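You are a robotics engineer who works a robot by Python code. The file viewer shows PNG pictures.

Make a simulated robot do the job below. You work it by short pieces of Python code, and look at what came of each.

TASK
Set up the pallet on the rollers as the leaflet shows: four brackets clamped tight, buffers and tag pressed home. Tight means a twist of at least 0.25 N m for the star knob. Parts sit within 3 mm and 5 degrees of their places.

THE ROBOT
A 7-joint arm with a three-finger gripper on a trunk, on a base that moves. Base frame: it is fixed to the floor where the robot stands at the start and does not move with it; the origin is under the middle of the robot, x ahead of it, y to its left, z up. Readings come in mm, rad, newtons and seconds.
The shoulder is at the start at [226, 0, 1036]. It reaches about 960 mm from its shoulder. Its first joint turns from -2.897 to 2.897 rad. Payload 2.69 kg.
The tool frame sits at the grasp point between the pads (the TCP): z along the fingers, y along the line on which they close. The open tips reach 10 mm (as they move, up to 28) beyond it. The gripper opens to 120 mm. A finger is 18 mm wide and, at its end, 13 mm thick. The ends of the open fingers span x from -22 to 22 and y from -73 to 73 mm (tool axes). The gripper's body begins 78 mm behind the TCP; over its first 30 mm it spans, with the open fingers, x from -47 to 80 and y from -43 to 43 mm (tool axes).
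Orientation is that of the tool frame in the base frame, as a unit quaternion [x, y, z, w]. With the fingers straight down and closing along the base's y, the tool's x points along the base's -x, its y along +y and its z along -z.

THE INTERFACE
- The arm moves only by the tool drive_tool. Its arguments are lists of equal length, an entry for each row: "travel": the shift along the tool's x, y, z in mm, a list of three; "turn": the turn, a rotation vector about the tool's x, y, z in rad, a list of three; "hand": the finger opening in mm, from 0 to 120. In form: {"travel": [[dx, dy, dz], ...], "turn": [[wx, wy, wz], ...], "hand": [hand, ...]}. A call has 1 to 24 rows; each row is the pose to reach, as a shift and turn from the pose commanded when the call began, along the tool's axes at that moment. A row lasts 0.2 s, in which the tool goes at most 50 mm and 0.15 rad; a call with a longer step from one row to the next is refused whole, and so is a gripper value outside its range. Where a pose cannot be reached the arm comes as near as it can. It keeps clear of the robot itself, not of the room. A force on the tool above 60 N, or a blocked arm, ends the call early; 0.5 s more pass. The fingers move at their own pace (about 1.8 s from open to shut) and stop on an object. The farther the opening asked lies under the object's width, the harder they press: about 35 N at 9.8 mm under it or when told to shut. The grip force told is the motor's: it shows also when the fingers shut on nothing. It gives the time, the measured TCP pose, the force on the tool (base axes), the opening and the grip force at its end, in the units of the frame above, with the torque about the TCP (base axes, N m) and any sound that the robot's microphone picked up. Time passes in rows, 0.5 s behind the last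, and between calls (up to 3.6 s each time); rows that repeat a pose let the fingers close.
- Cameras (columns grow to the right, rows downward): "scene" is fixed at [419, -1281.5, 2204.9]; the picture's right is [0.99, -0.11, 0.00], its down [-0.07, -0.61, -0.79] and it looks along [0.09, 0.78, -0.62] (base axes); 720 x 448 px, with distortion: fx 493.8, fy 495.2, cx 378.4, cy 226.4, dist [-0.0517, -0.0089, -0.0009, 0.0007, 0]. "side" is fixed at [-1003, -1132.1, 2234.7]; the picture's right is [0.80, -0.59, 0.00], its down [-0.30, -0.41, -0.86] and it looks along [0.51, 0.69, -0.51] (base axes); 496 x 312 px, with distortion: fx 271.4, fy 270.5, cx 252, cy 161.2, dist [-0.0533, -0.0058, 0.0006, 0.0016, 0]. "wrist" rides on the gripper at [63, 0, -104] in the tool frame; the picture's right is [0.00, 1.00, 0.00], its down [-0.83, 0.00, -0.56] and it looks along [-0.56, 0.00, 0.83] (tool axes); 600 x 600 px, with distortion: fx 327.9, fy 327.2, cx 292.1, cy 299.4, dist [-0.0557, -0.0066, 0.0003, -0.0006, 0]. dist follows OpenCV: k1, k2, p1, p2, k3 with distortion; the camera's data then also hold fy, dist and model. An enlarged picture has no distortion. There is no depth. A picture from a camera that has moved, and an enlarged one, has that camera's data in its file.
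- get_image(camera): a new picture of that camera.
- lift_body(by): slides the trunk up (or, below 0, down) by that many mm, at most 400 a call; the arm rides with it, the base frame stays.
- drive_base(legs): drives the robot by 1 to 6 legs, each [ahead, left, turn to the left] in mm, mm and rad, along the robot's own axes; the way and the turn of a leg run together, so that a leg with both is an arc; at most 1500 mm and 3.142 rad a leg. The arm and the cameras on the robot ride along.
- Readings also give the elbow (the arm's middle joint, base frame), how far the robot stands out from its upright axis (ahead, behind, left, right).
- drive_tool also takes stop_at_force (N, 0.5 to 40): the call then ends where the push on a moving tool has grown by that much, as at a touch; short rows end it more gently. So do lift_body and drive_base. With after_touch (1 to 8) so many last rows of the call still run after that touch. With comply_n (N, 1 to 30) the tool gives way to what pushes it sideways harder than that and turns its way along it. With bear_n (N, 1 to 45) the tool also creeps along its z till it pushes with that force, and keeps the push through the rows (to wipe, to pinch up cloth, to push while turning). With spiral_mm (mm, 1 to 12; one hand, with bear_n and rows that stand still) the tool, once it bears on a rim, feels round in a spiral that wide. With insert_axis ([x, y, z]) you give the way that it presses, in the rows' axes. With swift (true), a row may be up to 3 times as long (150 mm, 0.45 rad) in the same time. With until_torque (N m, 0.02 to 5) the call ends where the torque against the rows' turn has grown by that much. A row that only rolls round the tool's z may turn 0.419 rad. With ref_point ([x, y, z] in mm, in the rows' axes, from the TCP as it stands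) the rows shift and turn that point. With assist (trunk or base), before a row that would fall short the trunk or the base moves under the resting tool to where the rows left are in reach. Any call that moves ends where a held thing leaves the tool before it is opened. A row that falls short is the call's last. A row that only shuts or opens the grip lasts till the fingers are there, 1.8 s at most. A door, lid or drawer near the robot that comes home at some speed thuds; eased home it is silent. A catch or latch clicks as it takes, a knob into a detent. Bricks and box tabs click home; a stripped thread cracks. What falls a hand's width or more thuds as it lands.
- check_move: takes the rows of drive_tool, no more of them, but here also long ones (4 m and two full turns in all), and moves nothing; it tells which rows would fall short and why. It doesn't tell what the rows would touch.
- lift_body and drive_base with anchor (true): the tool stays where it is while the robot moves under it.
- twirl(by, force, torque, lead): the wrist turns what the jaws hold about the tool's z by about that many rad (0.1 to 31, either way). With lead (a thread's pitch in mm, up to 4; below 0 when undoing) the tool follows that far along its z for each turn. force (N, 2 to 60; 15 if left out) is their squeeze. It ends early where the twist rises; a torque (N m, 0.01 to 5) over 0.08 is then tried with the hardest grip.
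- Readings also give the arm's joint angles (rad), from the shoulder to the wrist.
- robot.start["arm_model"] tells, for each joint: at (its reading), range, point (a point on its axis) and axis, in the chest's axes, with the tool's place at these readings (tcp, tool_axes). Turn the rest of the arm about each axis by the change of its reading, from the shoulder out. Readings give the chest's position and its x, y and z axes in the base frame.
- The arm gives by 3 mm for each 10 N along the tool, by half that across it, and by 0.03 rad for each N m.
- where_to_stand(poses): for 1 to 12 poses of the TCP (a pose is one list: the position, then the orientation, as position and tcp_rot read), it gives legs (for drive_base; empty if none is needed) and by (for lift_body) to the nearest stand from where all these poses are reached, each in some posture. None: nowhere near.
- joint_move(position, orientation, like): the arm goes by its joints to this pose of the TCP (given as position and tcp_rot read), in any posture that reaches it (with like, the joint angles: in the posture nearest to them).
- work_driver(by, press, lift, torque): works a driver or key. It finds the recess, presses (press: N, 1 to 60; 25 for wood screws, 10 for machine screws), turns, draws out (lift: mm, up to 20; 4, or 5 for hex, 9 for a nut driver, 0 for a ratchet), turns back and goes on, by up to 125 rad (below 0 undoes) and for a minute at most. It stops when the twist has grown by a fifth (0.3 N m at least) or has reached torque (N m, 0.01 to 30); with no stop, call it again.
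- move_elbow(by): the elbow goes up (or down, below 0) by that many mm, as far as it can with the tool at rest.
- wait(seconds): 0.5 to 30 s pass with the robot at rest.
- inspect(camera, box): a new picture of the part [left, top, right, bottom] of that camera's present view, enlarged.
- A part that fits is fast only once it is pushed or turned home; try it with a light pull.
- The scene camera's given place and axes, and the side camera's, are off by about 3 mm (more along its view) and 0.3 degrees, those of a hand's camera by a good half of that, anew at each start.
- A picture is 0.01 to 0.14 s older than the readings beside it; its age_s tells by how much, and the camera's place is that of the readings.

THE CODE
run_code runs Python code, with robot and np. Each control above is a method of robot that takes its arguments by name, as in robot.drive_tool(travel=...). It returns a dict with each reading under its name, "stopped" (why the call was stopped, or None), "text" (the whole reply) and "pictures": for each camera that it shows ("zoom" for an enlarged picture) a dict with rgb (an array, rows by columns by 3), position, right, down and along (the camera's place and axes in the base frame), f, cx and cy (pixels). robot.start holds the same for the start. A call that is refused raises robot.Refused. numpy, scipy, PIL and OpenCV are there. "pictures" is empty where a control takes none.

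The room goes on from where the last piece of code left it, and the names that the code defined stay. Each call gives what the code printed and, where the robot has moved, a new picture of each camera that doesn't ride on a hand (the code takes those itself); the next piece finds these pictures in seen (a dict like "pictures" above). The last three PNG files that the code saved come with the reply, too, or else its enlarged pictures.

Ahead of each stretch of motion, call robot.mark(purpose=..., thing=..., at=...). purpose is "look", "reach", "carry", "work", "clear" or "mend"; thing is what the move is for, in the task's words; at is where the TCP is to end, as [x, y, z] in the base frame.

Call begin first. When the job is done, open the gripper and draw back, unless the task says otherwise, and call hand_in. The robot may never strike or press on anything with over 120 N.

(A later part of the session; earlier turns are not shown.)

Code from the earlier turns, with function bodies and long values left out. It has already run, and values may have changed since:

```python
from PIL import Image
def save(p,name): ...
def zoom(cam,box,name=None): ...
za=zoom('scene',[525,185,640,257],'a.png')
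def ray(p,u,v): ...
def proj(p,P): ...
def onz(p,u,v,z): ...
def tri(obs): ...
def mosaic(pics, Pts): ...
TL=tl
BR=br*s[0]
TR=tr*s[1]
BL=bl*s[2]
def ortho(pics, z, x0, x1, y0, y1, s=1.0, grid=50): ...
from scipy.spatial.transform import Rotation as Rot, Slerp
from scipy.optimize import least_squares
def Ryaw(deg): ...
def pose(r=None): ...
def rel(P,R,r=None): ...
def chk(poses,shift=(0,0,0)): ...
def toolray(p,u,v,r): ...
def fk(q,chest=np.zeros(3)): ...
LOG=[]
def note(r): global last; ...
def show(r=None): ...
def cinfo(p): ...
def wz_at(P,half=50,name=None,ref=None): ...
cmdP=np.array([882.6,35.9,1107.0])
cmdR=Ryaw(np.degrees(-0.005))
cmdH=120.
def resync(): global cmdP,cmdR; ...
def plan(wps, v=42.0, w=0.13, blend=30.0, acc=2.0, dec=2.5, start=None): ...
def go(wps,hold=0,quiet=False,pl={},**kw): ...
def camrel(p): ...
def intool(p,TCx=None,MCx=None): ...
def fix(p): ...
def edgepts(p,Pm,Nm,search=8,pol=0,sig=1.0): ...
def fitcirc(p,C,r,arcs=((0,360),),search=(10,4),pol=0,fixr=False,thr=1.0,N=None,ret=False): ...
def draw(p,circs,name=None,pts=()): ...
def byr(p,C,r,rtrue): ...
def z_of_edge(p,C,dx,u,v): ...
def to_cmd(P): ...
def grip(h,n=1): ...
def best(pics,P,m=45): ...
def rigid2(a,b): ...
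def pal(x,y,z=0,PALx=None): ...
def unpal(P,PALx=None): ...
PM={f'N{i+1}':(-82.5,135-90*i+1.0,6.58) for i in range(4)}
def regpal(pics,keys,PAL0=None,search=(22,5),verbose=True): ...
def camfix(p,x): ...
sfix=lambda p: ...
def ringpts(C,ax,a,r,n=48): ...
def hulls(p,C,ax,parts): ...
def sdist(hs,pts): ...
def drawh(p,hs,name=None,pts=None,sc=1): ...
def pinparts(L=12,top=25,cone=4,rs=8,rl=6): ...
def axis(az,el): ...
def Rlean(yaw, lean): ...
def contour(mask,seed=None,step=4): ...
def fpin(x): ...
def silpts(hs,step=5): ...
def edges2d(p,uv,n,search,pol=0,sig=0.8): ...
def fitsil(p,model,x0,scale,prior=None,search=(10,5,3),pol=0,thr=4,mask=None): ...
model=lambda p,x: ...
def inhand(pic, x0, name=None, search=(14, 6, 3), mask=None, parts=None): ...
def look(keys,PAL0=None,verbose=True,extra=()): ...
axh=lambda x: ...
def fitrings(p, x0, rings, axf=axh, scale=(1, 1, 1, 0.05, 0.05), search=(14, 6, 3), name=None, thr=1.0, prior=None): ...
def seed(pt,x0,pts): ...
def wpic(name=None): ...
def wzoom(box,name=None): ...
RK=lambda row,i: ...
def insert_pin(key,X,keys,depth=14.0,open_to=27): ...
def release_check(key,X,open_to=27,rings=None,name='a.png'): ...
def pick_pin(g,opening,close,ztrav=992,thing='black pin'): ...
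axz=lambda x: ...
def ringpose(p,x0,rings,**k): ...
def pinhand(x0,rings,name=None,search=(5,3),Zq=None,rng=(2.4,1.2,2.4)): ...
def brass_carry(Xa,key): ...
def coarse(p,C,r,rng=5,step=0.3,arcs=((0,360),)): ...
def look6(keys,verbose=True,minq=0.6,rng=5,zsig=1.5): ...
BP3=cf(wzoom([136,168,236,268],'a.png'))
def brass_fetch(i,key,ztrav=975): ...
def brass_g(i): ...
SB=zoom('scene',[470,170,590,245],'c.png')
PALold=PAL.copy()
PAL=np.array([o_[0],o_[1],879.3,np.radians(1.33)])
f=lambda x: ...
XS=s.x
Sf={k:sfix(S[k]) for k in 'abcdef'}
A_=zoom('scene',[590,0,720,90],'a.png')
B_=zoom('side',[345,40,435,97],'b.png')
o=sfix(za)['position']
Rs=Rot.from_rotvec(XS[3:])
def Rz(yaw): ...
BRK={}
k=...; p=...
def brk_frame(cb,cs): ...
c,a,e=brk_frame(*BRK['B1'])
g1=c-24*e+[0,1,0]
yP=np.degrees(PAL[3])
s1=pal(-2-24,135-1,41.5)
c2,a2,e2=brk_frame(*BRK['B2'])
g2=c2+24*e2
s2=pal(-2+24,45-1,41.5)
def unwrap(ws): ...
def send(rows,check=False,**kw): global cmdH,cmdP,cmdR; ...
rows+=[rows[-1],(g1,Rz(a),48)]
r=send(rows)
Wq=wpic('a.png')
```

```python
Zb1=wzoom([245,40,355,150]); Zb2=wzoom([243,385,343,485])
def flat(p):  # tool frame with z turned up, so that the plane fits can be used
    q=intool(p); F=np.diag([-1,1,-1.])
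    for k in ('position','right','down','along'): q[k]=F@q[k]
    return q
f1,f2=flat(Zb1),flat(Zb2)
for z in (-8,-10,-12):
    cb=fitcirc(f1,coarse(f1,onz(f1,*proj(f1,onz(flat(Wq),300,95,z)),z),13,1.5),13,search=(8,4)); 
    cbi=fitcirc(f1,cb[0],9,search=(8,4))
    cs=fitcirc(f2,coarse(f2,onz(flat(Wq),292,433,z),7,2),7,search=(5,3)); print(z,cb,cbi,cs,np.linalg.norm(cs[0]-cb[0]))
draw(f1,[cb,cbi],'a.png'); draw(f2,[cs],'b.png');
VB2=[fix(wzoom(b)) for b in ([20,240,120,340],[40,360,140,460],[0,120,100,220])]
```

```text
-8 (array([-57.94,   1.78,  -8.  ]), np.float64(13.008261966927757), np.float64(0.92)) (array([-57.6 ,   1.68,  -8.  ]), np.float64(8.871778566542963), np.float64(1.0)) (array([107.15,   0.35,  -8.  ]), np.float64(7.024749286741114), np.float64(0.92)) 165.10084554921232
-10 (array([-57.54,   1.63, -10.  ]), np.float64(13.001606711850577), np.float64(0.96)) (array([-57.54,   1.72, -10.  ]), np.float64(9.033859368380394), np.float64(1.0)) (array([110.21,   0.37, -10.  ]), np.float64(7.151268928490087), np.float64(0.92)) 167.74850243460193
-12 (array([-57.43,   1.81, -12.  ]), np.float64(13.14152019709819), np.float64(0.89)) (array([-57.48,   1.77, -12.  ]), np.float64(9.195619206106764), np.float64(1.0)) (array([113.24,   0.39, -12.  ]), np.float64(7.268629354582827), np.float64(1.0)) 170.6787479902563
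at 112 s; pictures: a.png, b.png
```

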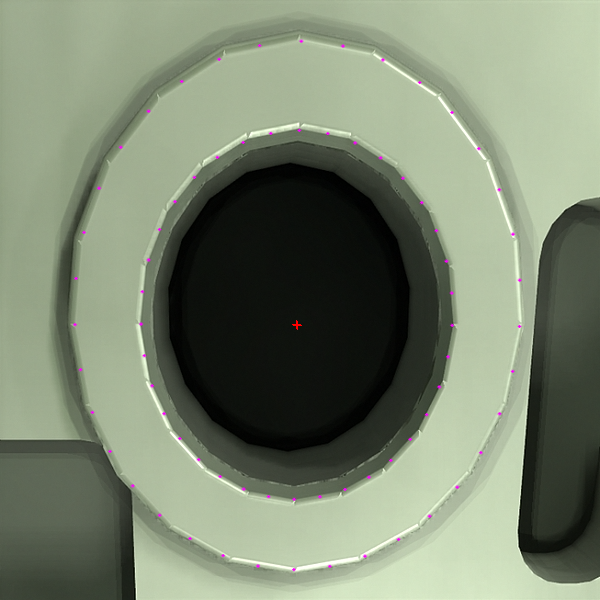

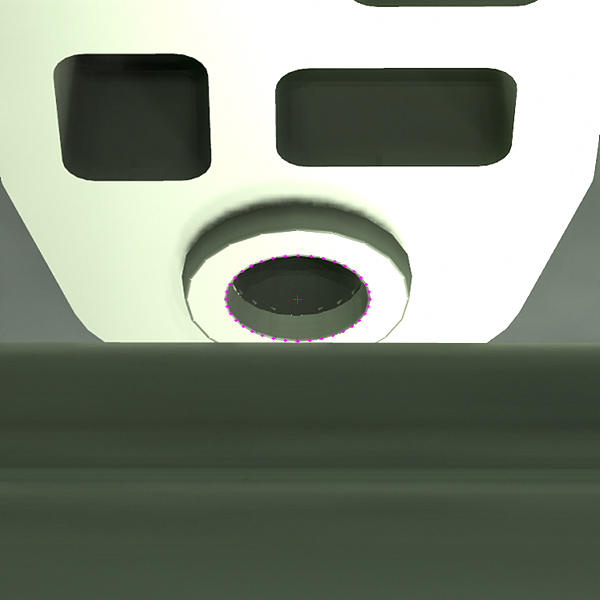

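```python
p=VB2[0]; c=fitcirc(p,onz(p,*proj(p,onz(fix(Wq),72,293,879.3)),879.3),3.9,search=(8,4)); print('B2 small hole wrist',c,'scene',onz(Sf['a'],520,219,879.3))
B2off=c[0]-onz(Sf['a'],520,219,879.3)
def brk_inhand(near_big,x_near=58.,z0=8.0,name='a.png',ynear=None):
    rn,rf=(8.87,7.02) if near_big else (7.0,8.9)
    yn,yf=(1.7,0.35) if near_big else (-0.3,-1.9)
    Wf=flat(wpic()); out=[]; ims=[]
    Pn=np.array([-x_near,yn,-z0]); Pf=np.array([165-x_near,yf,-z0])
    for P,r_,arcs in ((Pn,rn,((0,360),)),(Pf,rf,((0,360),))):
        u,v=proj(Wf,P); f=flat(wzoom([u-55,max(v-55,0),u+55,max(v-55,0)+110]))
        c=fitcirc(f,coarse(f,P,r_,4),r_,search=(6,3),arcs=arcs); out.append((f,c)); ims.append(draw(f,[c]))
    if name: Image.fromarray(np.hstack(ims)).save(name)
    o=out[0][0]['position']; (fn,cn),(ff,cf_)=out
    k=165.01/np.linalg.norm(cn[0]-cf_[0]); A=o+(cn[0]-o)*k; B=o+(cf_[0]-o)*k; F=np.array([-1,1,-1.])
    print('  near',A*F,'r',round(cn[1]*k,2),cn[2],'far',B*F,'r',round(cf_[1]*k,2),cf_[2])
    return (A*F,B*F) if near_big else (B*F,A*F)
robot.mark(purpose='carry',thing='bracket',at=s1.tolist())
Ph=pal(-82.5+57.6,136-1.7,41.3+34)
go([(np.r_[cmdP[:2],988],None,None),(np.r_[Ph[:2]+[4,10],992],Rz(yP),None),(Ph,Rz(yP),None)],pl=dict(v=36,w=0.12,blend=[45,25],acc=3,dec=3),hold=1)
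Wq=wpic('b.png'); hb,hs=brk_inhand(True,57.6)
SZ=zoom('scene',[410,225,530,305],'c.png')
```

```text
B2 small hole wrist (array([1322.64,  417.86,  879.3 ]), np.float64(3.9581763799433687), np.float64(1.0)) scene [1323.62  416.38  879.3 ]
t 116.2 pos [862.2 133.2 954.4] ypr [ 1.38  0.34 -0.  ] F [-0.2, -0.5, -2.9] T [0.0, 0.1, -0.04] w 55.9 ff 27.2 stop None q [-0.232, 1.909, 1.241, 2.26, 1.098, 1.592, 1.023]
   meas-cmd [ 1.32 -0.77 -0.2 ] [-3.07  6.    0.79] rows 22
    ["joints allow a turn about the tool's z of: [2.094, -4.014]"]
  near [57.72  1.73  8.17] r 8.97 1.0 far [-107.29    0.29    8.17] r 6.87 0.99
at 116 s; pictures: scene, side, b.png, a.png, c.png
```

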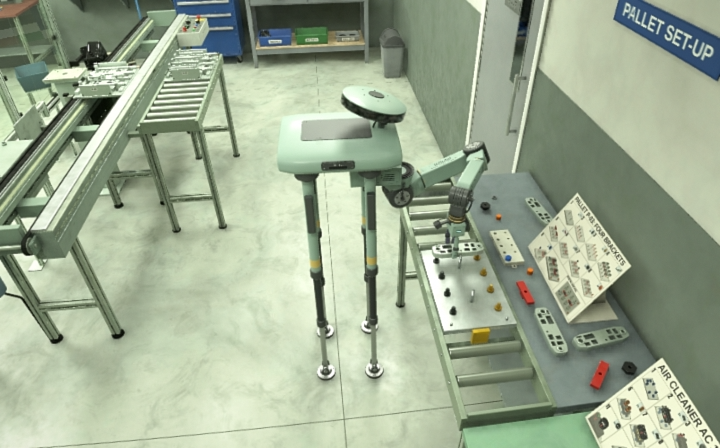

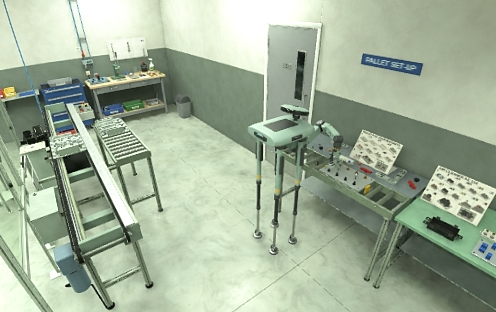

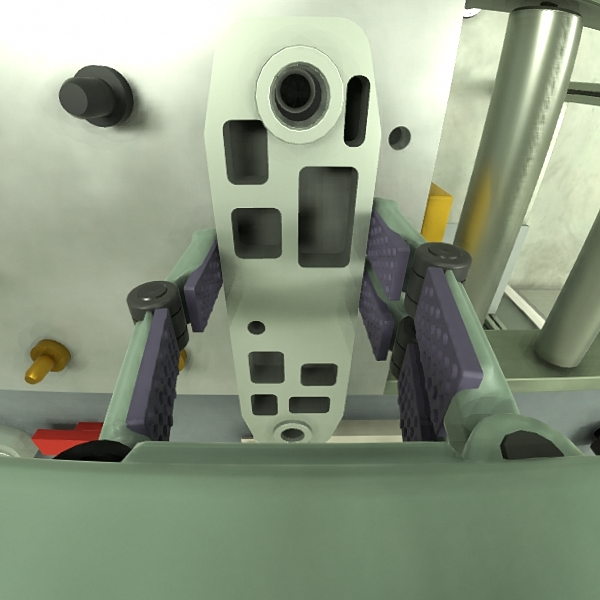

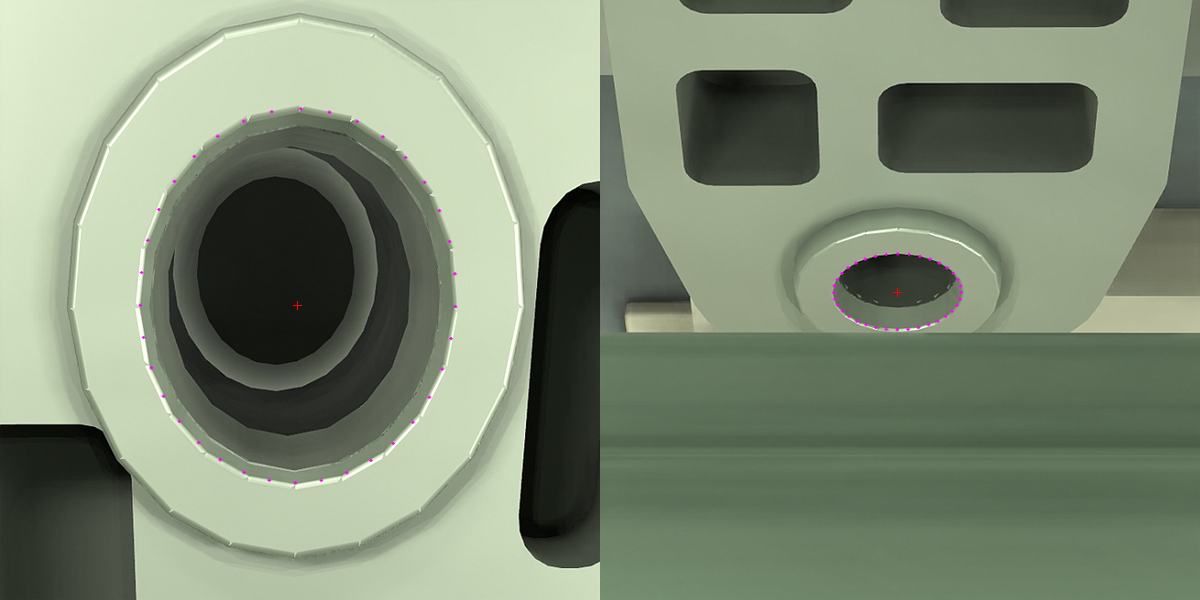

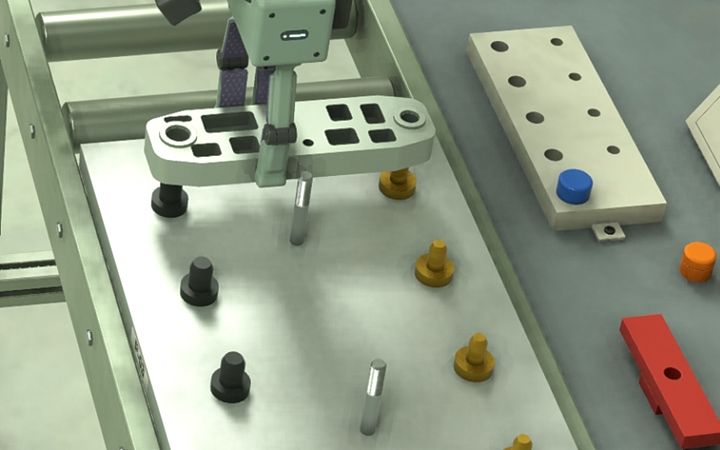

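```python
for i in range(1,5):
    PM[f'pN{i}']=(*PM[f'N{i}'][:2],6.0,29.1); PM[f'pF{i}']=(*PM[f'F{i}'][:2],4.05,29.1)
def brk_plan(slot,hb,hs,keys,rng=3):
    Pt,Rt,cf=look6(keys,rng=rng,minq=0.5)
    B=Pt+Rt.apply(hb+[0,0,25]); Sm=Pt+Rt.apply(hs+[0,0,25])
    tb=pal(*PM[f'N{slot}'][:2],8); ts=pal(*PM[f'F{slot}'][:2],8)
    d1=Sm-B; d2=ts-tb; dth=np.arctan2(d2[1],d2[0])-np.arctan2(d1[1],d1[0])
    pitch=np.arctan2(d1[2],165); ax=np.cross(d2/np.linalg.norm(d2),[0,0,1.])
    Rc=Rot.from_rotvec([0,0,dth])*Rot.from_rotvec(-pitch*ax)
    dP=(tb+ts)/2-(Pt+Rc.apply((B+Sm)/2-Pt))
    print('  big',tb-B,'small',ts-Sm,'dth',np.degrees(dth),'pitch',np.degrees(pitch),'dP',dP)
    return cmdP+dP,Rc*cmdR
Ps,Rs_=brk_plan(1,hb,hs,['pN1','pN2','T','pF3'])
```

```text
pN1 [-1.4  -1.01  0.  ] 5.96 1.0 
   pN2 [-0.62 -0.57  0.  ] 5.96 1.0 
   T [-1.43 -0.73  0.  ] 5.58 0.89 
   pF3 [-0.81 -0.07  0.  ] 3.97 0.96 
  true-cmd [1.46 0.8  0.14] read-cmd [ 1.32 -0.77 -0.2 ] rot-read [-2.83  4.14 -4.85] rot-cmd [-7.95 10.97 -3.94] res [ 0.7  2.4 -1.  -3.4 -1.1  0.1  1.9  1. ]
  big [ -0.98  -0.9  -34.91] small [ -0.97  -0.8  -33.09] dth 0.034032828840282026 pitch -0.6314691530944213 dP [ -1.34  -0.87 -34.27]
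at 116 s; pictures: 333_zoom.png, 334_zoom.png, 335_zoom.png
```

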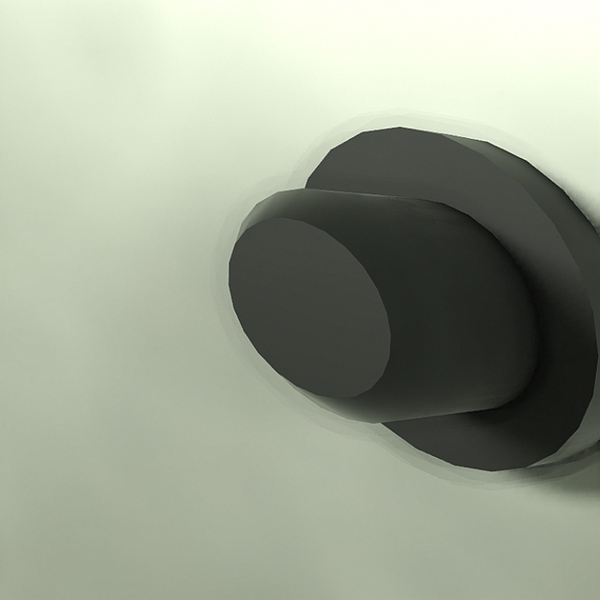

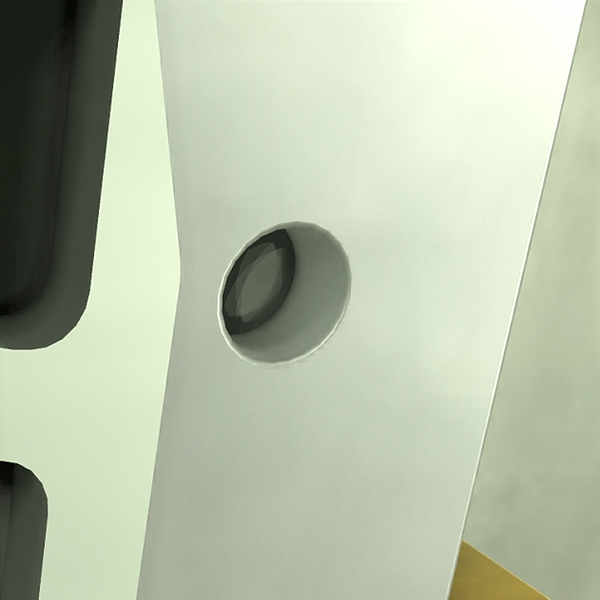

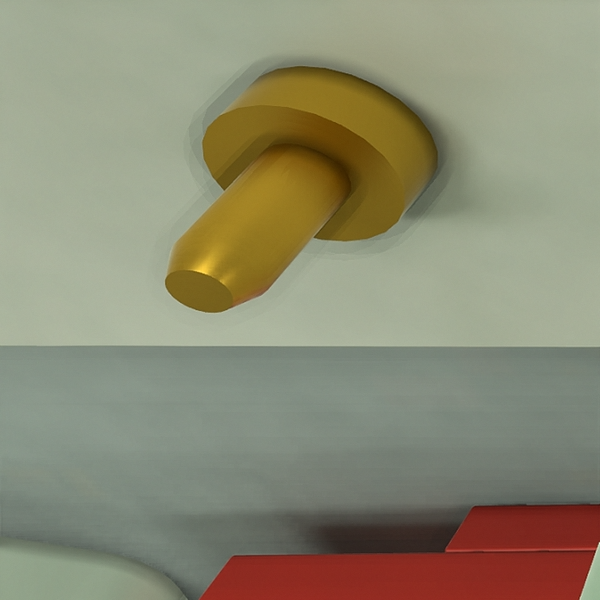

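```python
def look6(keys,verbose=True,minq=0.6,rng=5,zsig=1.0):
    W=wpic(); Wf=fix(W); obs=[]
    for k in keys:
        m=PM[k]; P=pal(m[0],m[1],m[3] if len(m)>3 else 0); u,v=proj(Wf,P)
        if not(15<u<585 and 15<v<436): continue
        u=np.clip(u,50,550); v=np.clip(v,50,550); p=fix(wzoom([u-50,v-50,u+50,v+50]))
        try: c=fitcirc(p,coarse(p,P,m[2]-0.1,rng),m[2]-0.1,search=(5,3))
        except Exception as e: continue
        good=c[2]>minq and abs(c[1]-m[2])<0.35
        if verbose: print('  ',k,c[0]-P,round(c[1],2),c[2],'' if good else 'skip')
        if good: obs.append((k,p,proj(p,c[0]),P))
    T=cmdP.copy()
    def cf(p,x):
        q=dict(p); Rr=Rot.from_rotvec(x[3:]); q['position']=T+x[:3]+Rr.apply(np.array(p['position'])-T)
        for k in ('right','down','along'): q[k]=Rr.apply(p[k])
        q['Rt']=Rr*p['Rt']; return q
    f=lambda x:np.r_[np.concatenate([(proj(cf(p,x),P)-uv)/(3.5 if k[0] in 'pb' else 1.0) for k,p,uv,P in obs]),x[:2]/4,x[2]/zsig,x[3:5]/0.0015,x[5]/0.003]
    s=least_squares(f,np.zeros(6),x_scale=[1,1,1,.003,.003,.003]); x=s.x
    Rt=Rot.from_rotvec(x[3:])*Wf['Rt']
    print('  true-cmd',x[:3],'read-cmd',pose()[0]-cmdP,'rot-read',x[3:]*1000,'rot-cmd',(Rt*cmdR.inv()).as_rotvec()*1000,'res',np.round(s.fun[:-6],1))
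    return T+x[:3],Rt,(lambda p:cf(fix(p),x))
Ps,Rs_=brk_plan(1,hb,hs,['pN1','pN2','T','pF3'])
def brk_seat(Ps,Rs_):
    rows=plan([(Ps+[0,0,26],Rs_,None),(Ps+[0,0,-1.2],Rs_,None)],v=5,blend=2,acc=1,dec=1.5); rows+=[rows[-1]]
    r=send(rows,stop_at_force=12); show(); print('  above seat',pose()[0][2]-Ps[2],r.get('mean force')); return r
r=brk_seat(Ps,Rs_)
Zq=wzoom([245,40,355,150],'a.png'); SZ=zoom('scene',[410,225,530,305],'c.png')
```

```text
pN1 [-1.4  -1.01  0.  ] 5.96 1.0 
   pN2 [-0.62 -0.57  0.  ] 5.96 1.0 
   T [-1.43 -0.73  0.  ] 5.58 0.89 
   pF3 [-0.81 -0.07  0.  ] 3.97 0.96 
  true-cmd [1.22 0.57 0.18] read-cmd [ 1.32 -0.77 -0.2 ] rot-read [-0.27  0.18 -3.69] rot-cmd [-5.39  7.   -2.78] res [ 0.9  1.  -0.6 -1.2 -0.2  0.   0.4  0. ]
  big [ -0.88  -0.68 -34.71] small [ -0.87  -0.78 -33.55] dth -0.03368872361615206 pitch -0.40272860652659587 dP [ -1.11  -0.72 -34.31]
t 118.4 pos [860.3 132.  920.9] ypr [ 1.37 -0.12 -0.11] F [0.7, 0.1, -0.3] T [0.04, 0.3, 0.02] w 55.9 ff 27.2 stop None q [-0.22, 1.883, 1.321, 2.306, 1.178, 1.539, 0.995]
  above seat 0.607410175616792 None
at 118 s; pictures: scene, side, a.png, c.png
```

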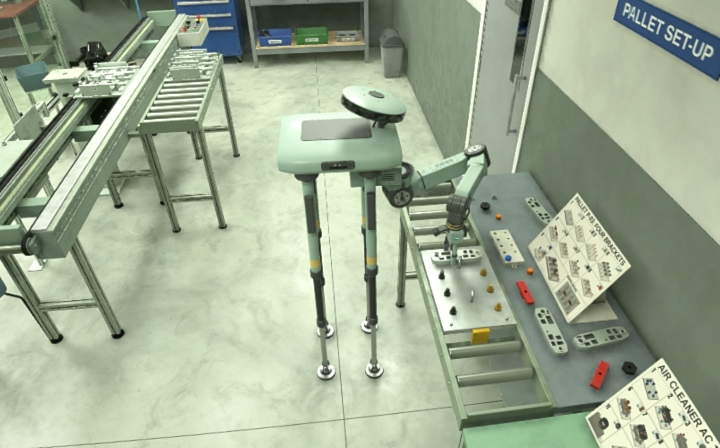

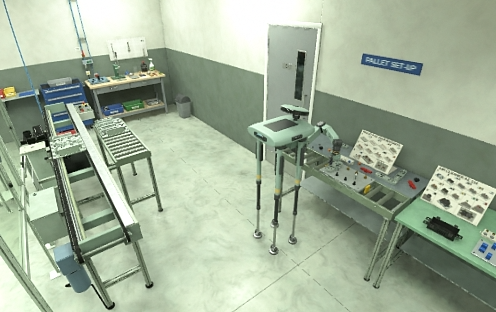

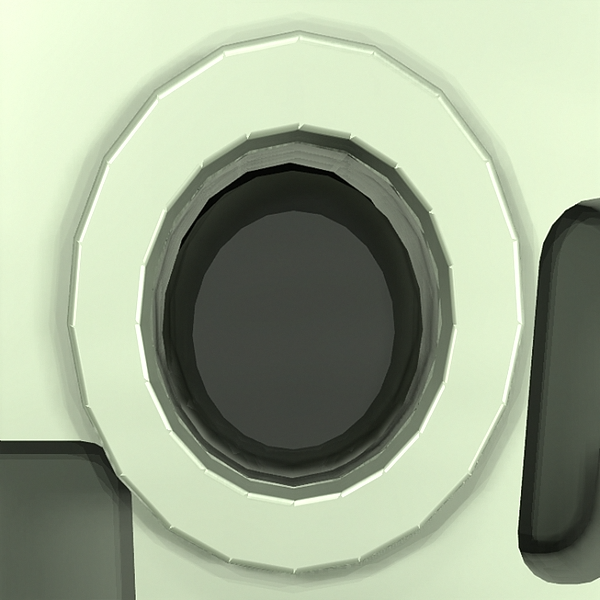

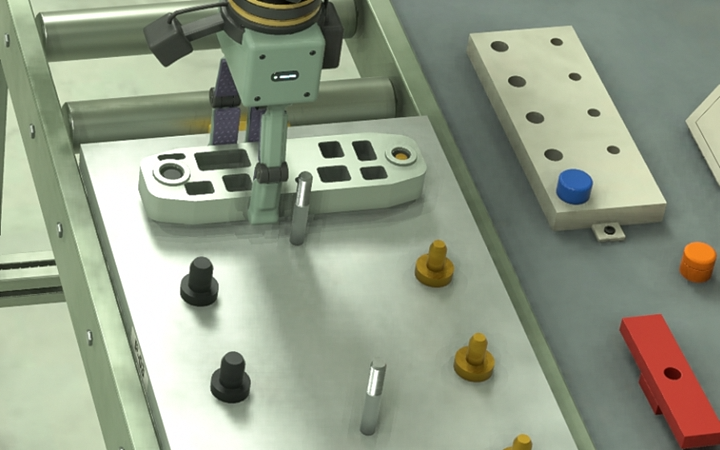

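```python
robot.mark(purpose='clear',thing='bracket',at=(cmdP+[0,0,40]).tolist())
grip(70)
hb2,hs2=brk_inhand(True,57.6,name='a.png')
print('boss height over pallet',(cmdP+cmdR.apply(hb2))[2]-PAL[2])
g2=c2+24*e2+B2off; g2[2]=890.5
robot.mark(purpose='reach',thing='bracket',at=g2.tolist())
wps=[(np.r_[cmdP[:2],990],None,None),(g2+[0,0,85],Rz(a2+180),76),(g2,Rz(a2+180),76)]
rows=plan(wps,blend=[35,45],dec=3.5,w=0.145,v=46); rows+=[rows[-1],(g2,Rz(a2+180),48)]
print(len(rows),send(rows[:24],check=True))
assert len(rows)<=24
r=send(rows); show(); print(r.get('mean force'))
Wq=wpic('b.png'); SZ=zoom('scene',[480,150,600,240],'c.png')
```

```text
t 119.2 pos [860.4 131.3 920.1] ypr [ 1.38 -0.11  0.  ] F [0.2, 0.7, -0.8] T [0.02, 0.0, 0.02] w 69.5 ff 0.0 stop None q [-0.22, 1.881, 1.325, 2.306, 1.18, 1.538, 0.995]
  near [57.47  1.65  7.47] r 8.92 1.0 far [-107.53    0.24    7.47] r 6.84 0.87
boss height over pallet 31.92034772117279
20 every row is in reach
t 124.1 pos [1339.1  404.5  890.5] ypr [98.19  0.09  0.08] F [1.2, 0.4, 0.4] T [0.1, 0.08, -0.01] w 56.0 ff 28.3 stop None q [-0.496, 1.742, 1.599, 1.011, 1.408, 1.644, 0.904]
[0.35, 0.27, 0.17]
at 124 s; pictures: scene, side, a.png, b.png, c.png
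```

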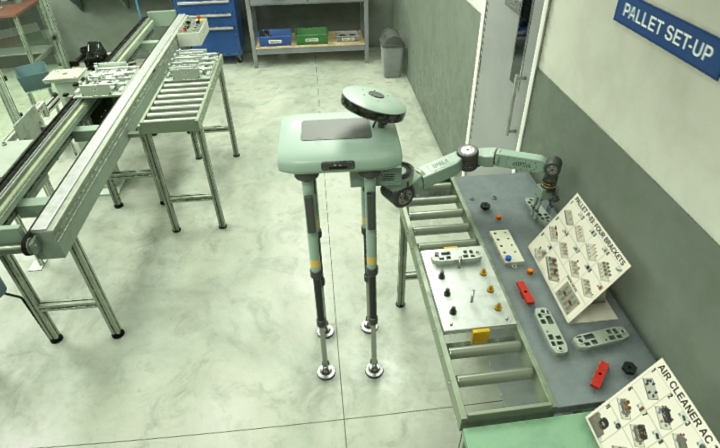

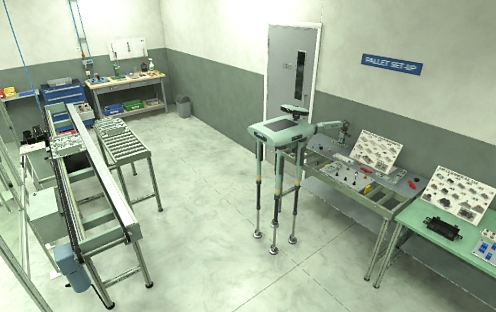

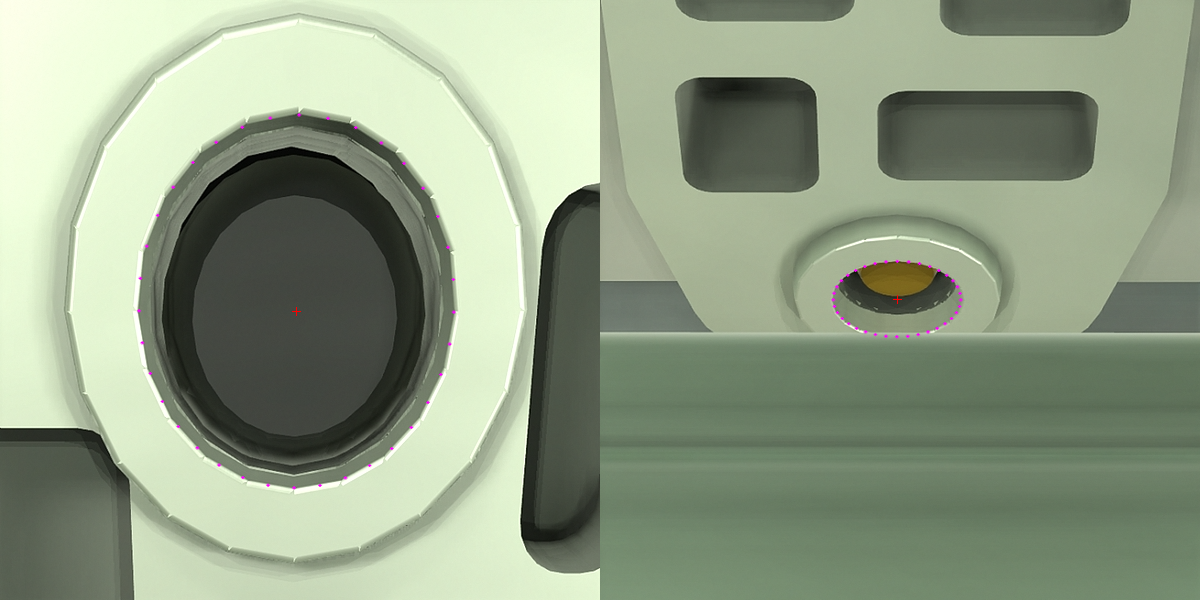

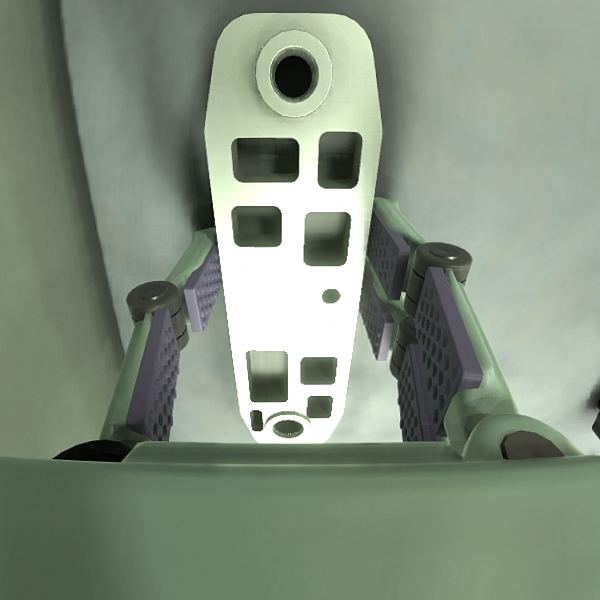

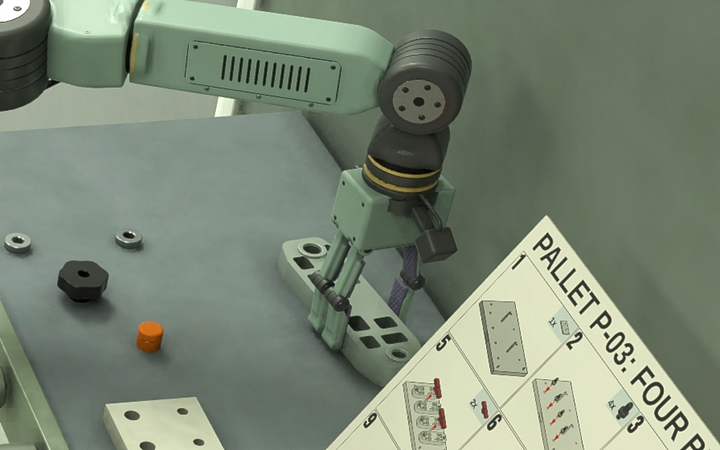

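```python
hb,hs=brk_inhand(False,62,name=None)
def brk_hover(slot,hb,hs,Rf):
    mid=(pal(*PM[f'N{slot}'][:2],8)+pal(*PM[f'F{slot}'][:2],8))/2
    return mid-Rf.apply((hb+hs)/2+[0,0,25])
Rf=Rz(yP+180); Pseat=brk_hover(2,hb,hs,Rf); Ph=Pseat+[0,0,34]; print(Pseat)
robot.mark(purpose='carry',thing='bracket',at=Pseat.tolist())
wps=[(np.r_[cmdP[:2],965],None,None),((1130,350,992),Rz(128),None),(np.r_[Ph[:2]+[4,-4],994],Rf,None),(Ph,Rf,None)]
pl=dict(v=42,w=0.12,blend=[35,110,25],acc=3,dec=3)
rows=plan(wps,**pl); print(len(rows),send(rows[:24],check=True))
go(wps,pl=pl,hold=1)
Wq=wpic('b.png'); hb,hs=brk_inhand(False,hs[0])
Ps,Rs_=brk_plan(2,hb,hs,['pF2','pF3','pN3','pN4'])
SZ=zoom('scene',[410,225,530,305],'c.png')
```

```text
near [63.29  0.02  8.43] r 6.94 1.0 far [-101.71   -2.21    8.43] r 8.98 1.0
[907.07  44.52 920.73]
20 every row is in reach
t 128.5 pos [906.7  40.1 954.4] ypr [-178.62    0.11   -0.  ] F [0.0, 0.4, -3.9] T [-0.05, -0.1, -0.02] w 56.0 ff 28.3 stop None q [-0.01, 1.908, 1.384, 1.944, 1.187, 1.611, -2.004]
   meas-cmd [-0.37 -4.42 -0.33] [-3.02  2.    0.79] rows 21
    ["joints allow a turn about the tool's z of: [5.061, -1.047]"]
  near [63.32 -0.04  8.47] r 7.04 1.0 far [-101.67   -2.33    8.47] r 8.95 0.92
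   pF2 [0.02 2.09 0.  ] 3.98 1.0 
   pF3 [0.31 1.76 0.  ] 4.0 1.0 
   pN3 [ 3.31 -1.6   0.  ] 5.47 0.39 skip
   pN4 [-0.12 -0.31  0.  ] 6.02 0.93 
  true-cmd [-0.02 -1.78 -0.69] read-cmd [-0.37 -4.42 -0.33] rot-read [ 0.52 -0.6  -4.41] rot-cmd [-2.23  0.84 -1.32] res [ 0.2  0.2  0.6 -0.3 -1.3 -0. ]
  big [  0.02   1.48 -33.36] small [  0.01   1.99 -33.22] dth 0.1766723735638844 pitch -0.04784688628505835 dP [ -0.01   1.8  -33.27]
at 129 s; pictures: scene, side, b.png, a.png, c.png
```

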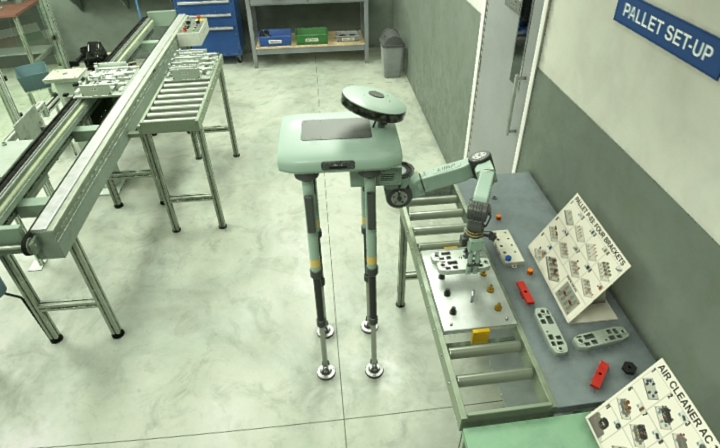

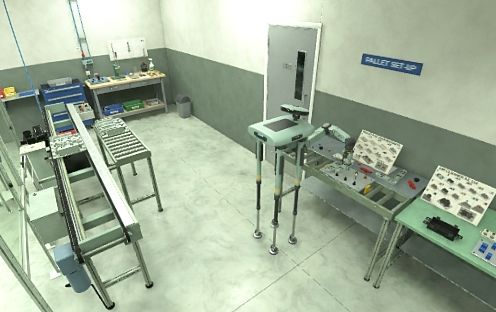

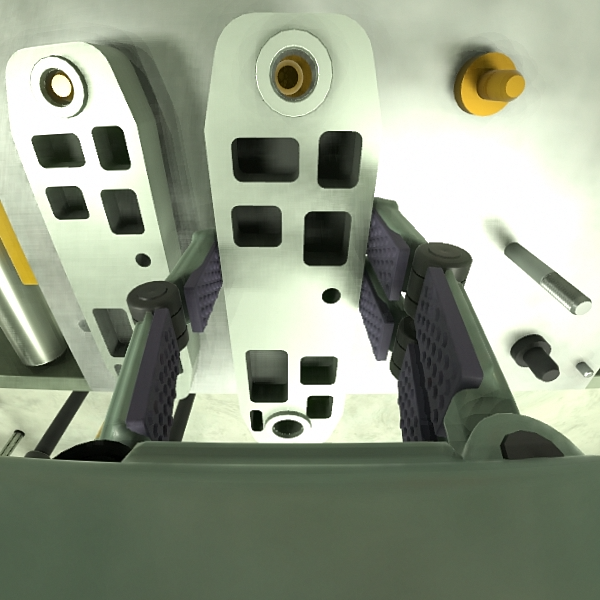

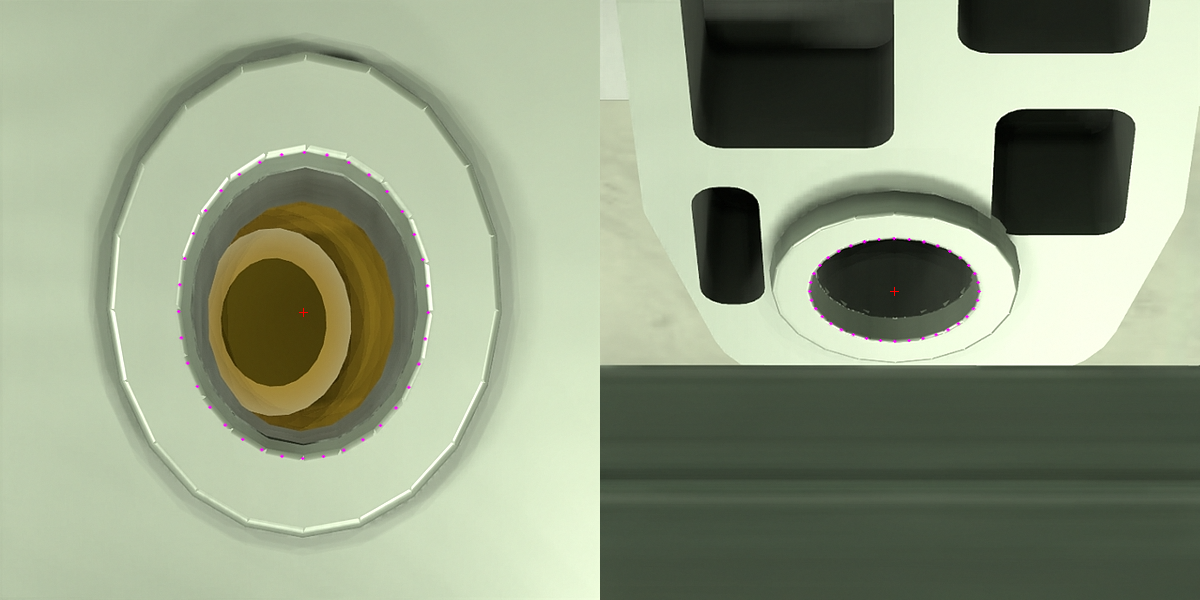

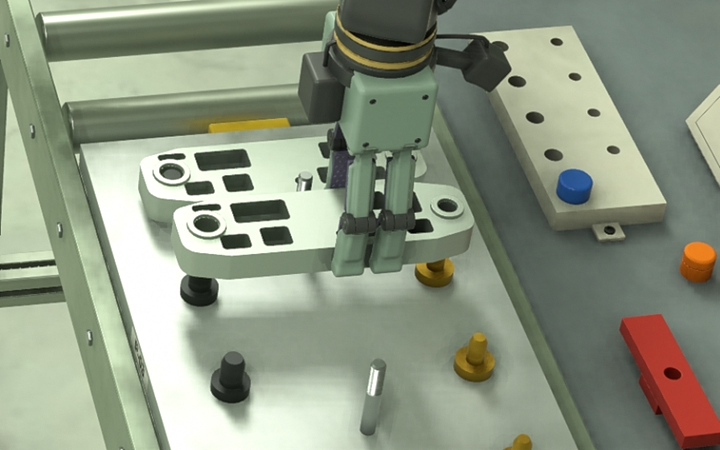

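```python
r=brk_seat(Ps,Rs_)
assert abs(pose()[0][2]-Ps[2])<3
robot.mark(purpose='clear',thing='bracket',at=(cmdP+[0,0,60]).tolist())
grip(68)
hb2,hs2=brk_inhand(False,hs[0],name='a.png')
print('boss height over pallet',(cmdP+cmdR.apply(hb2))[2]-PAL[2])
SZ=zoom('scene',[410,225,530,305],'c.png'); Wq=wpic('b.png')
```

```text
t 130.5 pos [907.4  45.1 921.9] ypr [-178.51    0.11   -0.12] F [0.4, -0.2, -2.6] T [-0.01, -0.11, 0.06] w 56.0 ff 27.8 stop None q [-0.023, 1.874, 1.44, 1.993, 1.241, 1.56, -2.019]
  above seat 0.44457888976819504 None
t 131.3 pos [907.3  45.1 922. ] ypr [-178.51    0.11   -0.12] F [1.0, 0.3, -0.7] T [-0.03, 0.02, -0.01] w 67.6 ff 0.1 stop None q [-0.023, 1.874, 1.442, 1.991, 1.241, 1.559, -2.019]
  near [63.41 -0.12  8.59] r 6.98 1.0 far [-101.58   -2.38    8.59] r 8.95 0.98
boss height over pallet 32.28228806058553
at 131 s; pictures: scene, side, a.png, c.png, b.png
```

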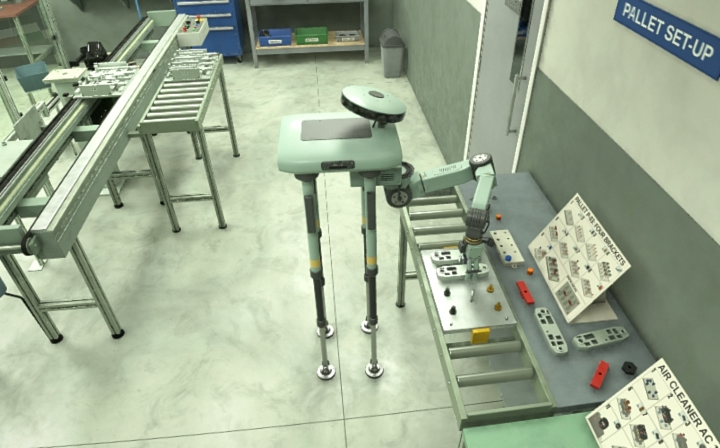

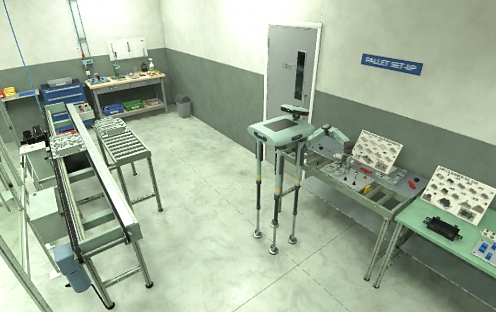

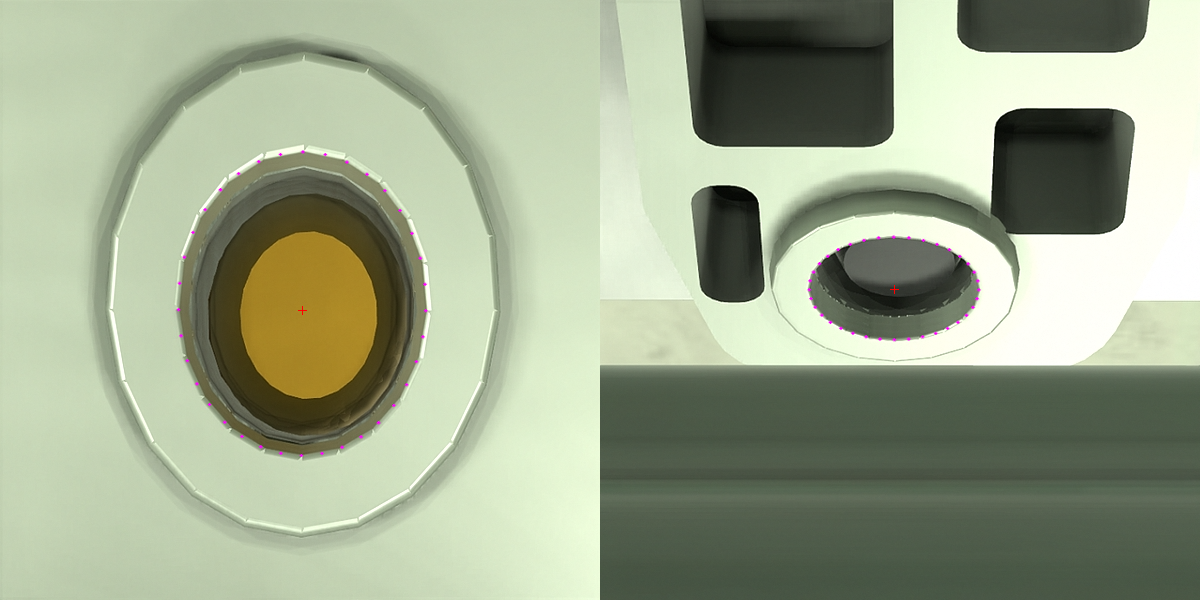

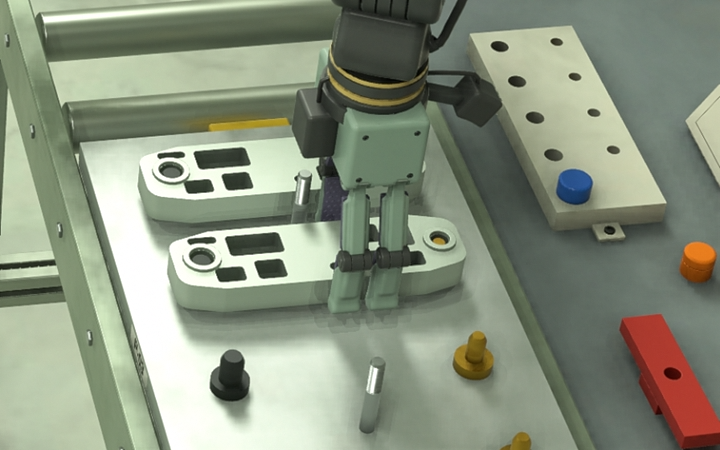

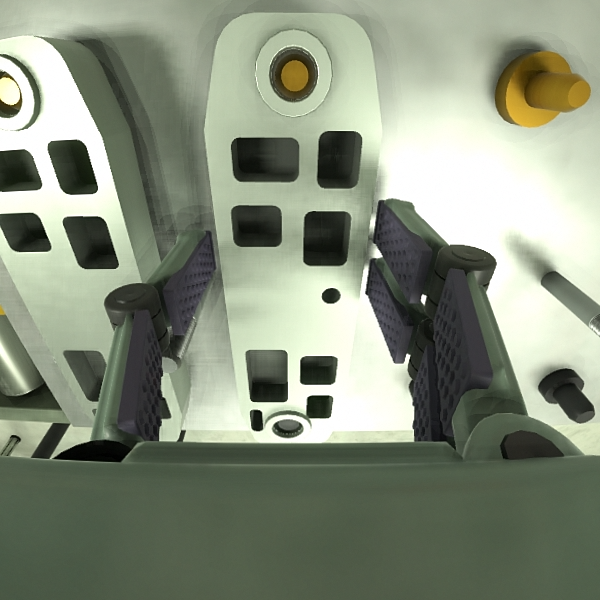

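```python
c3,a3,e3=brk_frame(*BRK['B3']); c4,a4,e4=brk_frame(*BRK['B4'])
print(onz(Sf['c'],324,227,877),onz(Sf['c'],331,149,877),onz(Sf['c'],380,172,877),onz(Sf['c'],267,287,877),onz(Sf['c'],321,308,877))
print('knob2',onz(Sf['c'],500,191,885))
base=np.array([457.,417.,0])
def seqcheck(shift,seq):
    rows=[(cmdP+[0,0,80],cmdR,70),((1090,-60,1000),Rz(135),70)]+[(np.array(P,float)-shift,Rz(y),70) for P,y in [((1090,-60,1000),135)]+seq]
    return send([(np.array(P,float),R,h) for P,R,h in rows],check=True)
for sh in [(610,-220),(640,-300),(690,-380)]:
    shift=np.array([sh[0]-682,sh[1]-418,0.]); print(sh)
    print('  B3',seqcheck(shift,[((1130,-272,970),90),((1130,-272,890),90),((1130,-272,990),90),((912,-135,990),181),((912,-135,920),181)]))
    print('  B4 yaw0',seqcheck(shift,[((912,-135,990),181),((1269,-301,970),90),((1269,-301,970),8),((1269,-301,890),8),((1269,-301,990),8),((864,-45,990),1),((864,-45,920),1)]))
    print('  B4 yaw180',seqcheck(shift,[((912,-135,990),181),((1258,-303,970),188),((1258,-303,890),188),((1258,-303,990),188),((854,-45,990),181),((854,-45,920),181)]))
    print('  bars',seqcheck(shift,[((864,-45,990),90),((1213,-446,960),50),((1213,-446,890),50),((890,-90,1000),91),((890,-90,940),91),((890,-90,1000),91),((1090,-60,950),91),((1090,-60,890),91),((886,90,1000),91),((886,90,940),91)]))
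```

```text
[1221.91 -438.91  877.  ] [1249.67 -389.87  877.  ] [1269.98 -407.54  877.  ] [1173.62 -472.1   877.  ] [1196.84 -487.5   877.  ]
knob2 [1325.36 -431.68  885.  ]
(610, -220)
  B3 every row is in reach
  B4 yaw0 every row is in reach
  B4 yaw180 every row is in reach
  bars every row is in reach
(640, -300)
  B3 every row is in reach
  B4 yaw0 every row is in reach
  B4 yaw180 every row is in reach
  bars every row is in reach
(690, -380)
  B3 every row is in reach
  B4 yaw0 would fall short: row 9, 10 (row 9: joint 6, 7 at its end (1 is at the shoulder); short by 8.0 mm and 0.0 rad; another posture of the arm reaches the last pose; with assist the robot looks for a place from which the rows are in reach)
  B4 yaw180 would fall short: row 8, 9 (row 8: the arm would meet the robot's body; short by 23.0 mm and 0.0 rad; another posture of the arm reaches the last pose; with assist the robot looks for a place from which the rows are in reach)
  bars would fall short: row 4 (row 4: the arm would meet the robot's body; short by 9.0 mm and 0.035 rad; another posture of the arm reaches the last pose; with assist the robot looks for a place from which the rows are in reach)
at 131 s; pictures: scene, side
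```

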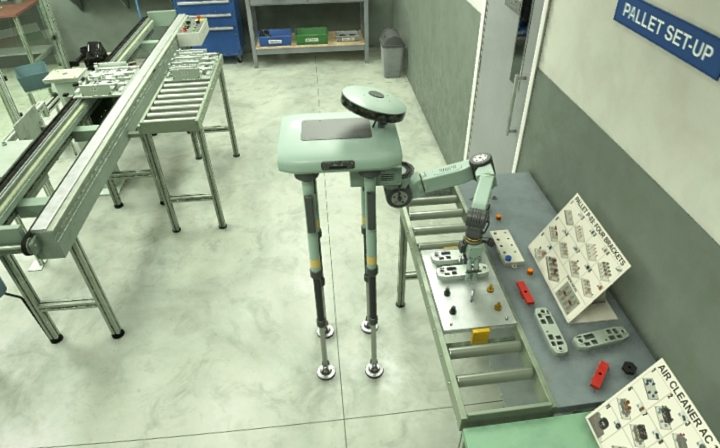

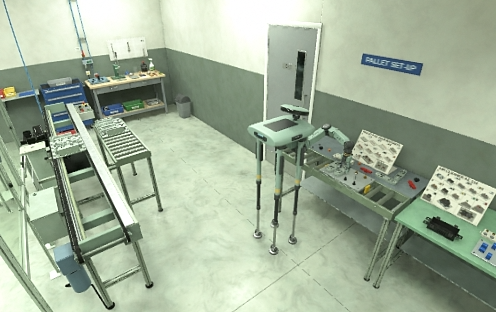

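```python
g3=c3+24*e3; g3[2]=890.5
robot.mark(purpose='reach',thing='bracket',at=g3.tolist())
go([(np.r_[cmdP[:2],992],None,None),((1085,-70,1000),Rz(135),74)],pl=dict(blend=[35],w=0.14))
Pb=cmdP.copy(); Rb=cmdR
r=note(robot.drive_base(legs=[[-58,-677,0]],anchor=True)); print(r['text'])
Wq=wpic('a.png')
```

```text
t 133.8 pos [1087.   -71.2  998.8] ypr [135.08   0.26  -0.02] F [0.2, -0.1, -0.7] T [-0.02, -0.02, 0.0] w 73.6 ff 0.0 stop None q [0.342, 1.861, 1.463, 1.011, 1.372, 1.813, -0.616]
   meas-cmd [ 2.  -1.2 -1.2] [-3.32  4.46  1.36] rows 10
    ["joints allow a turn about the tool's z of: [3.491, -2.443]"]
clock: 147.8
position: [1088.9, -65.1, 1000.2]
tcp_rot: [0.927, -0.376, -0.002, 0.001]
force: [0.9, -0.3, 0.3]
torque: [0.03, 0.04, 0.01]
width: 73.6
finger_force: 0.1
joint angles: [-1.185, 1.662, 1.131, 1.639, 1.436, 2.004, 0.272]
elbow: [785.6, 55.8, 1083.6]
trunk travel left (down, up): [-611.0, 2.0]
robot x, y, heading: [397.2, -262.4, 0.005]
stands out: [762.0, 306.0, 385.0, 306.0]
chest position: [524.0, -259.7, 1032.7]
chest axes: [[1.0, 0.0045, 0.0], [-0.0045, 1.0, -0.0001], [0.0, 0.0001, 1.0]]
at 148 s; pictures: scene, side, a.png
```

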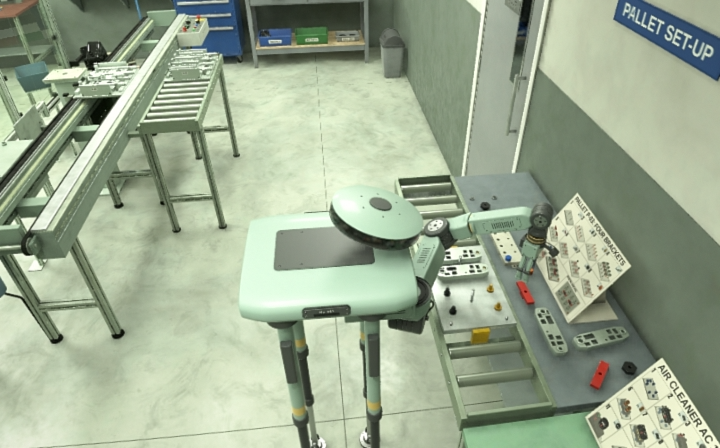

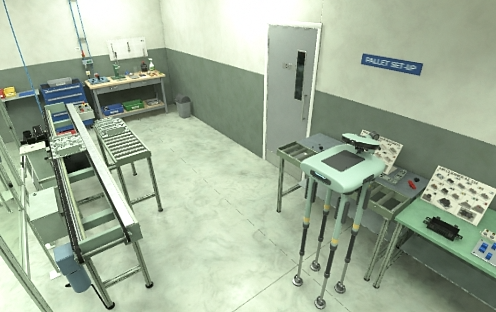

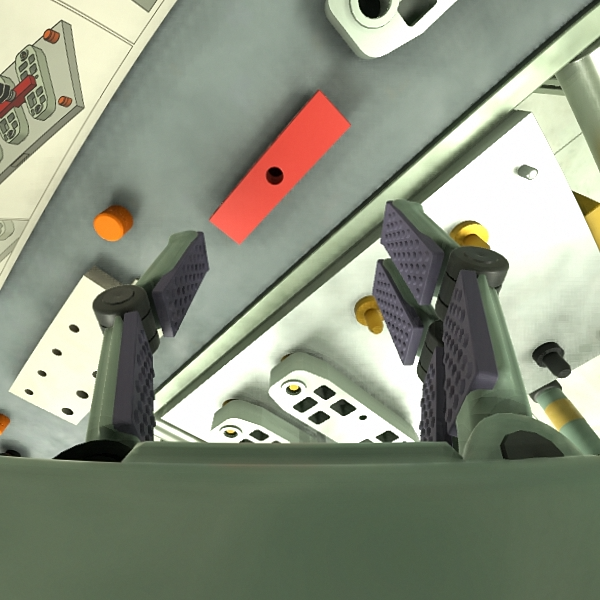

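```python
# buffer pins from the earlier close view (old pallet frame)
for z in (10,12,14):
    c=fitcirc(BP3,onz(BP3,288,331,PALold[2]+z),2.6,search=(6,3)); print(z,unpal(c[0],PALold),c[1:])
cb=fitcirc(BP3,onz(BP3,316,290,PALold[2]),4,arcs=((110,220),),search=(8,3)); print('foot',unpal(cb[0],PALold),cb[1:])
draw(BP3,[c,cb],'a.png')
cmdP=pose()[0]; cmdR=pose()[1]
for i in (1,2): PM[f'bS{i}']=(*PM[f'F{i}'][:2],7.05,32.5)
Pt,Rt,cf=look6(['pF3','pN4','bS2','bS1'],rng=7)
Vb=[cf(wzoom(b)) for b in ([200,80,370,250],[225,125,325,225],[65,175,165,275],[325,0,425,100],[477,122,577,222])]
save(Vb[0],'b.png'); save(Vb[2],'c.png')
```

```text
10 [  98.12 -190.65   10.  ] (np.float64(2.8765571949520417), np.float64(0.87))
12 [  97.38 -189.96   12.  ] (np.float64(2.8440259074573793), np.float64(0.86))
14 [  96.67 -189.25   14.  ] (np.float64(2.804832785326858), np.float64(0.87))
foot [  97.38 -190.11    0.  ] (np.float64(4.009324857118164), np.float64(1.0))
   pF3 [0.12 0.4  0.  ] 4.0 0.83 
   pN4 [-0.11 -1.06  0.  ] 5.99 0.91 
   bS2 [0.39 1.07 0.  ] 6.98 1.0 
   bS1 [-1.47  0.78  0.  ] 7.0 1.0 
  true-cmd [-0.81 -0.46 -0.65] read-cmd [0. 0. 0.] rot-read [-0.09 -0.28 -3.7 ] rot-cmd [ 0.72 -2.25 -3.52] res [ 0.2 -0.2 -0.7  0.4  1.5  0.2 -1.3 -0.5]
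at 148 s; pictures: a.png, b.png, c.png
```

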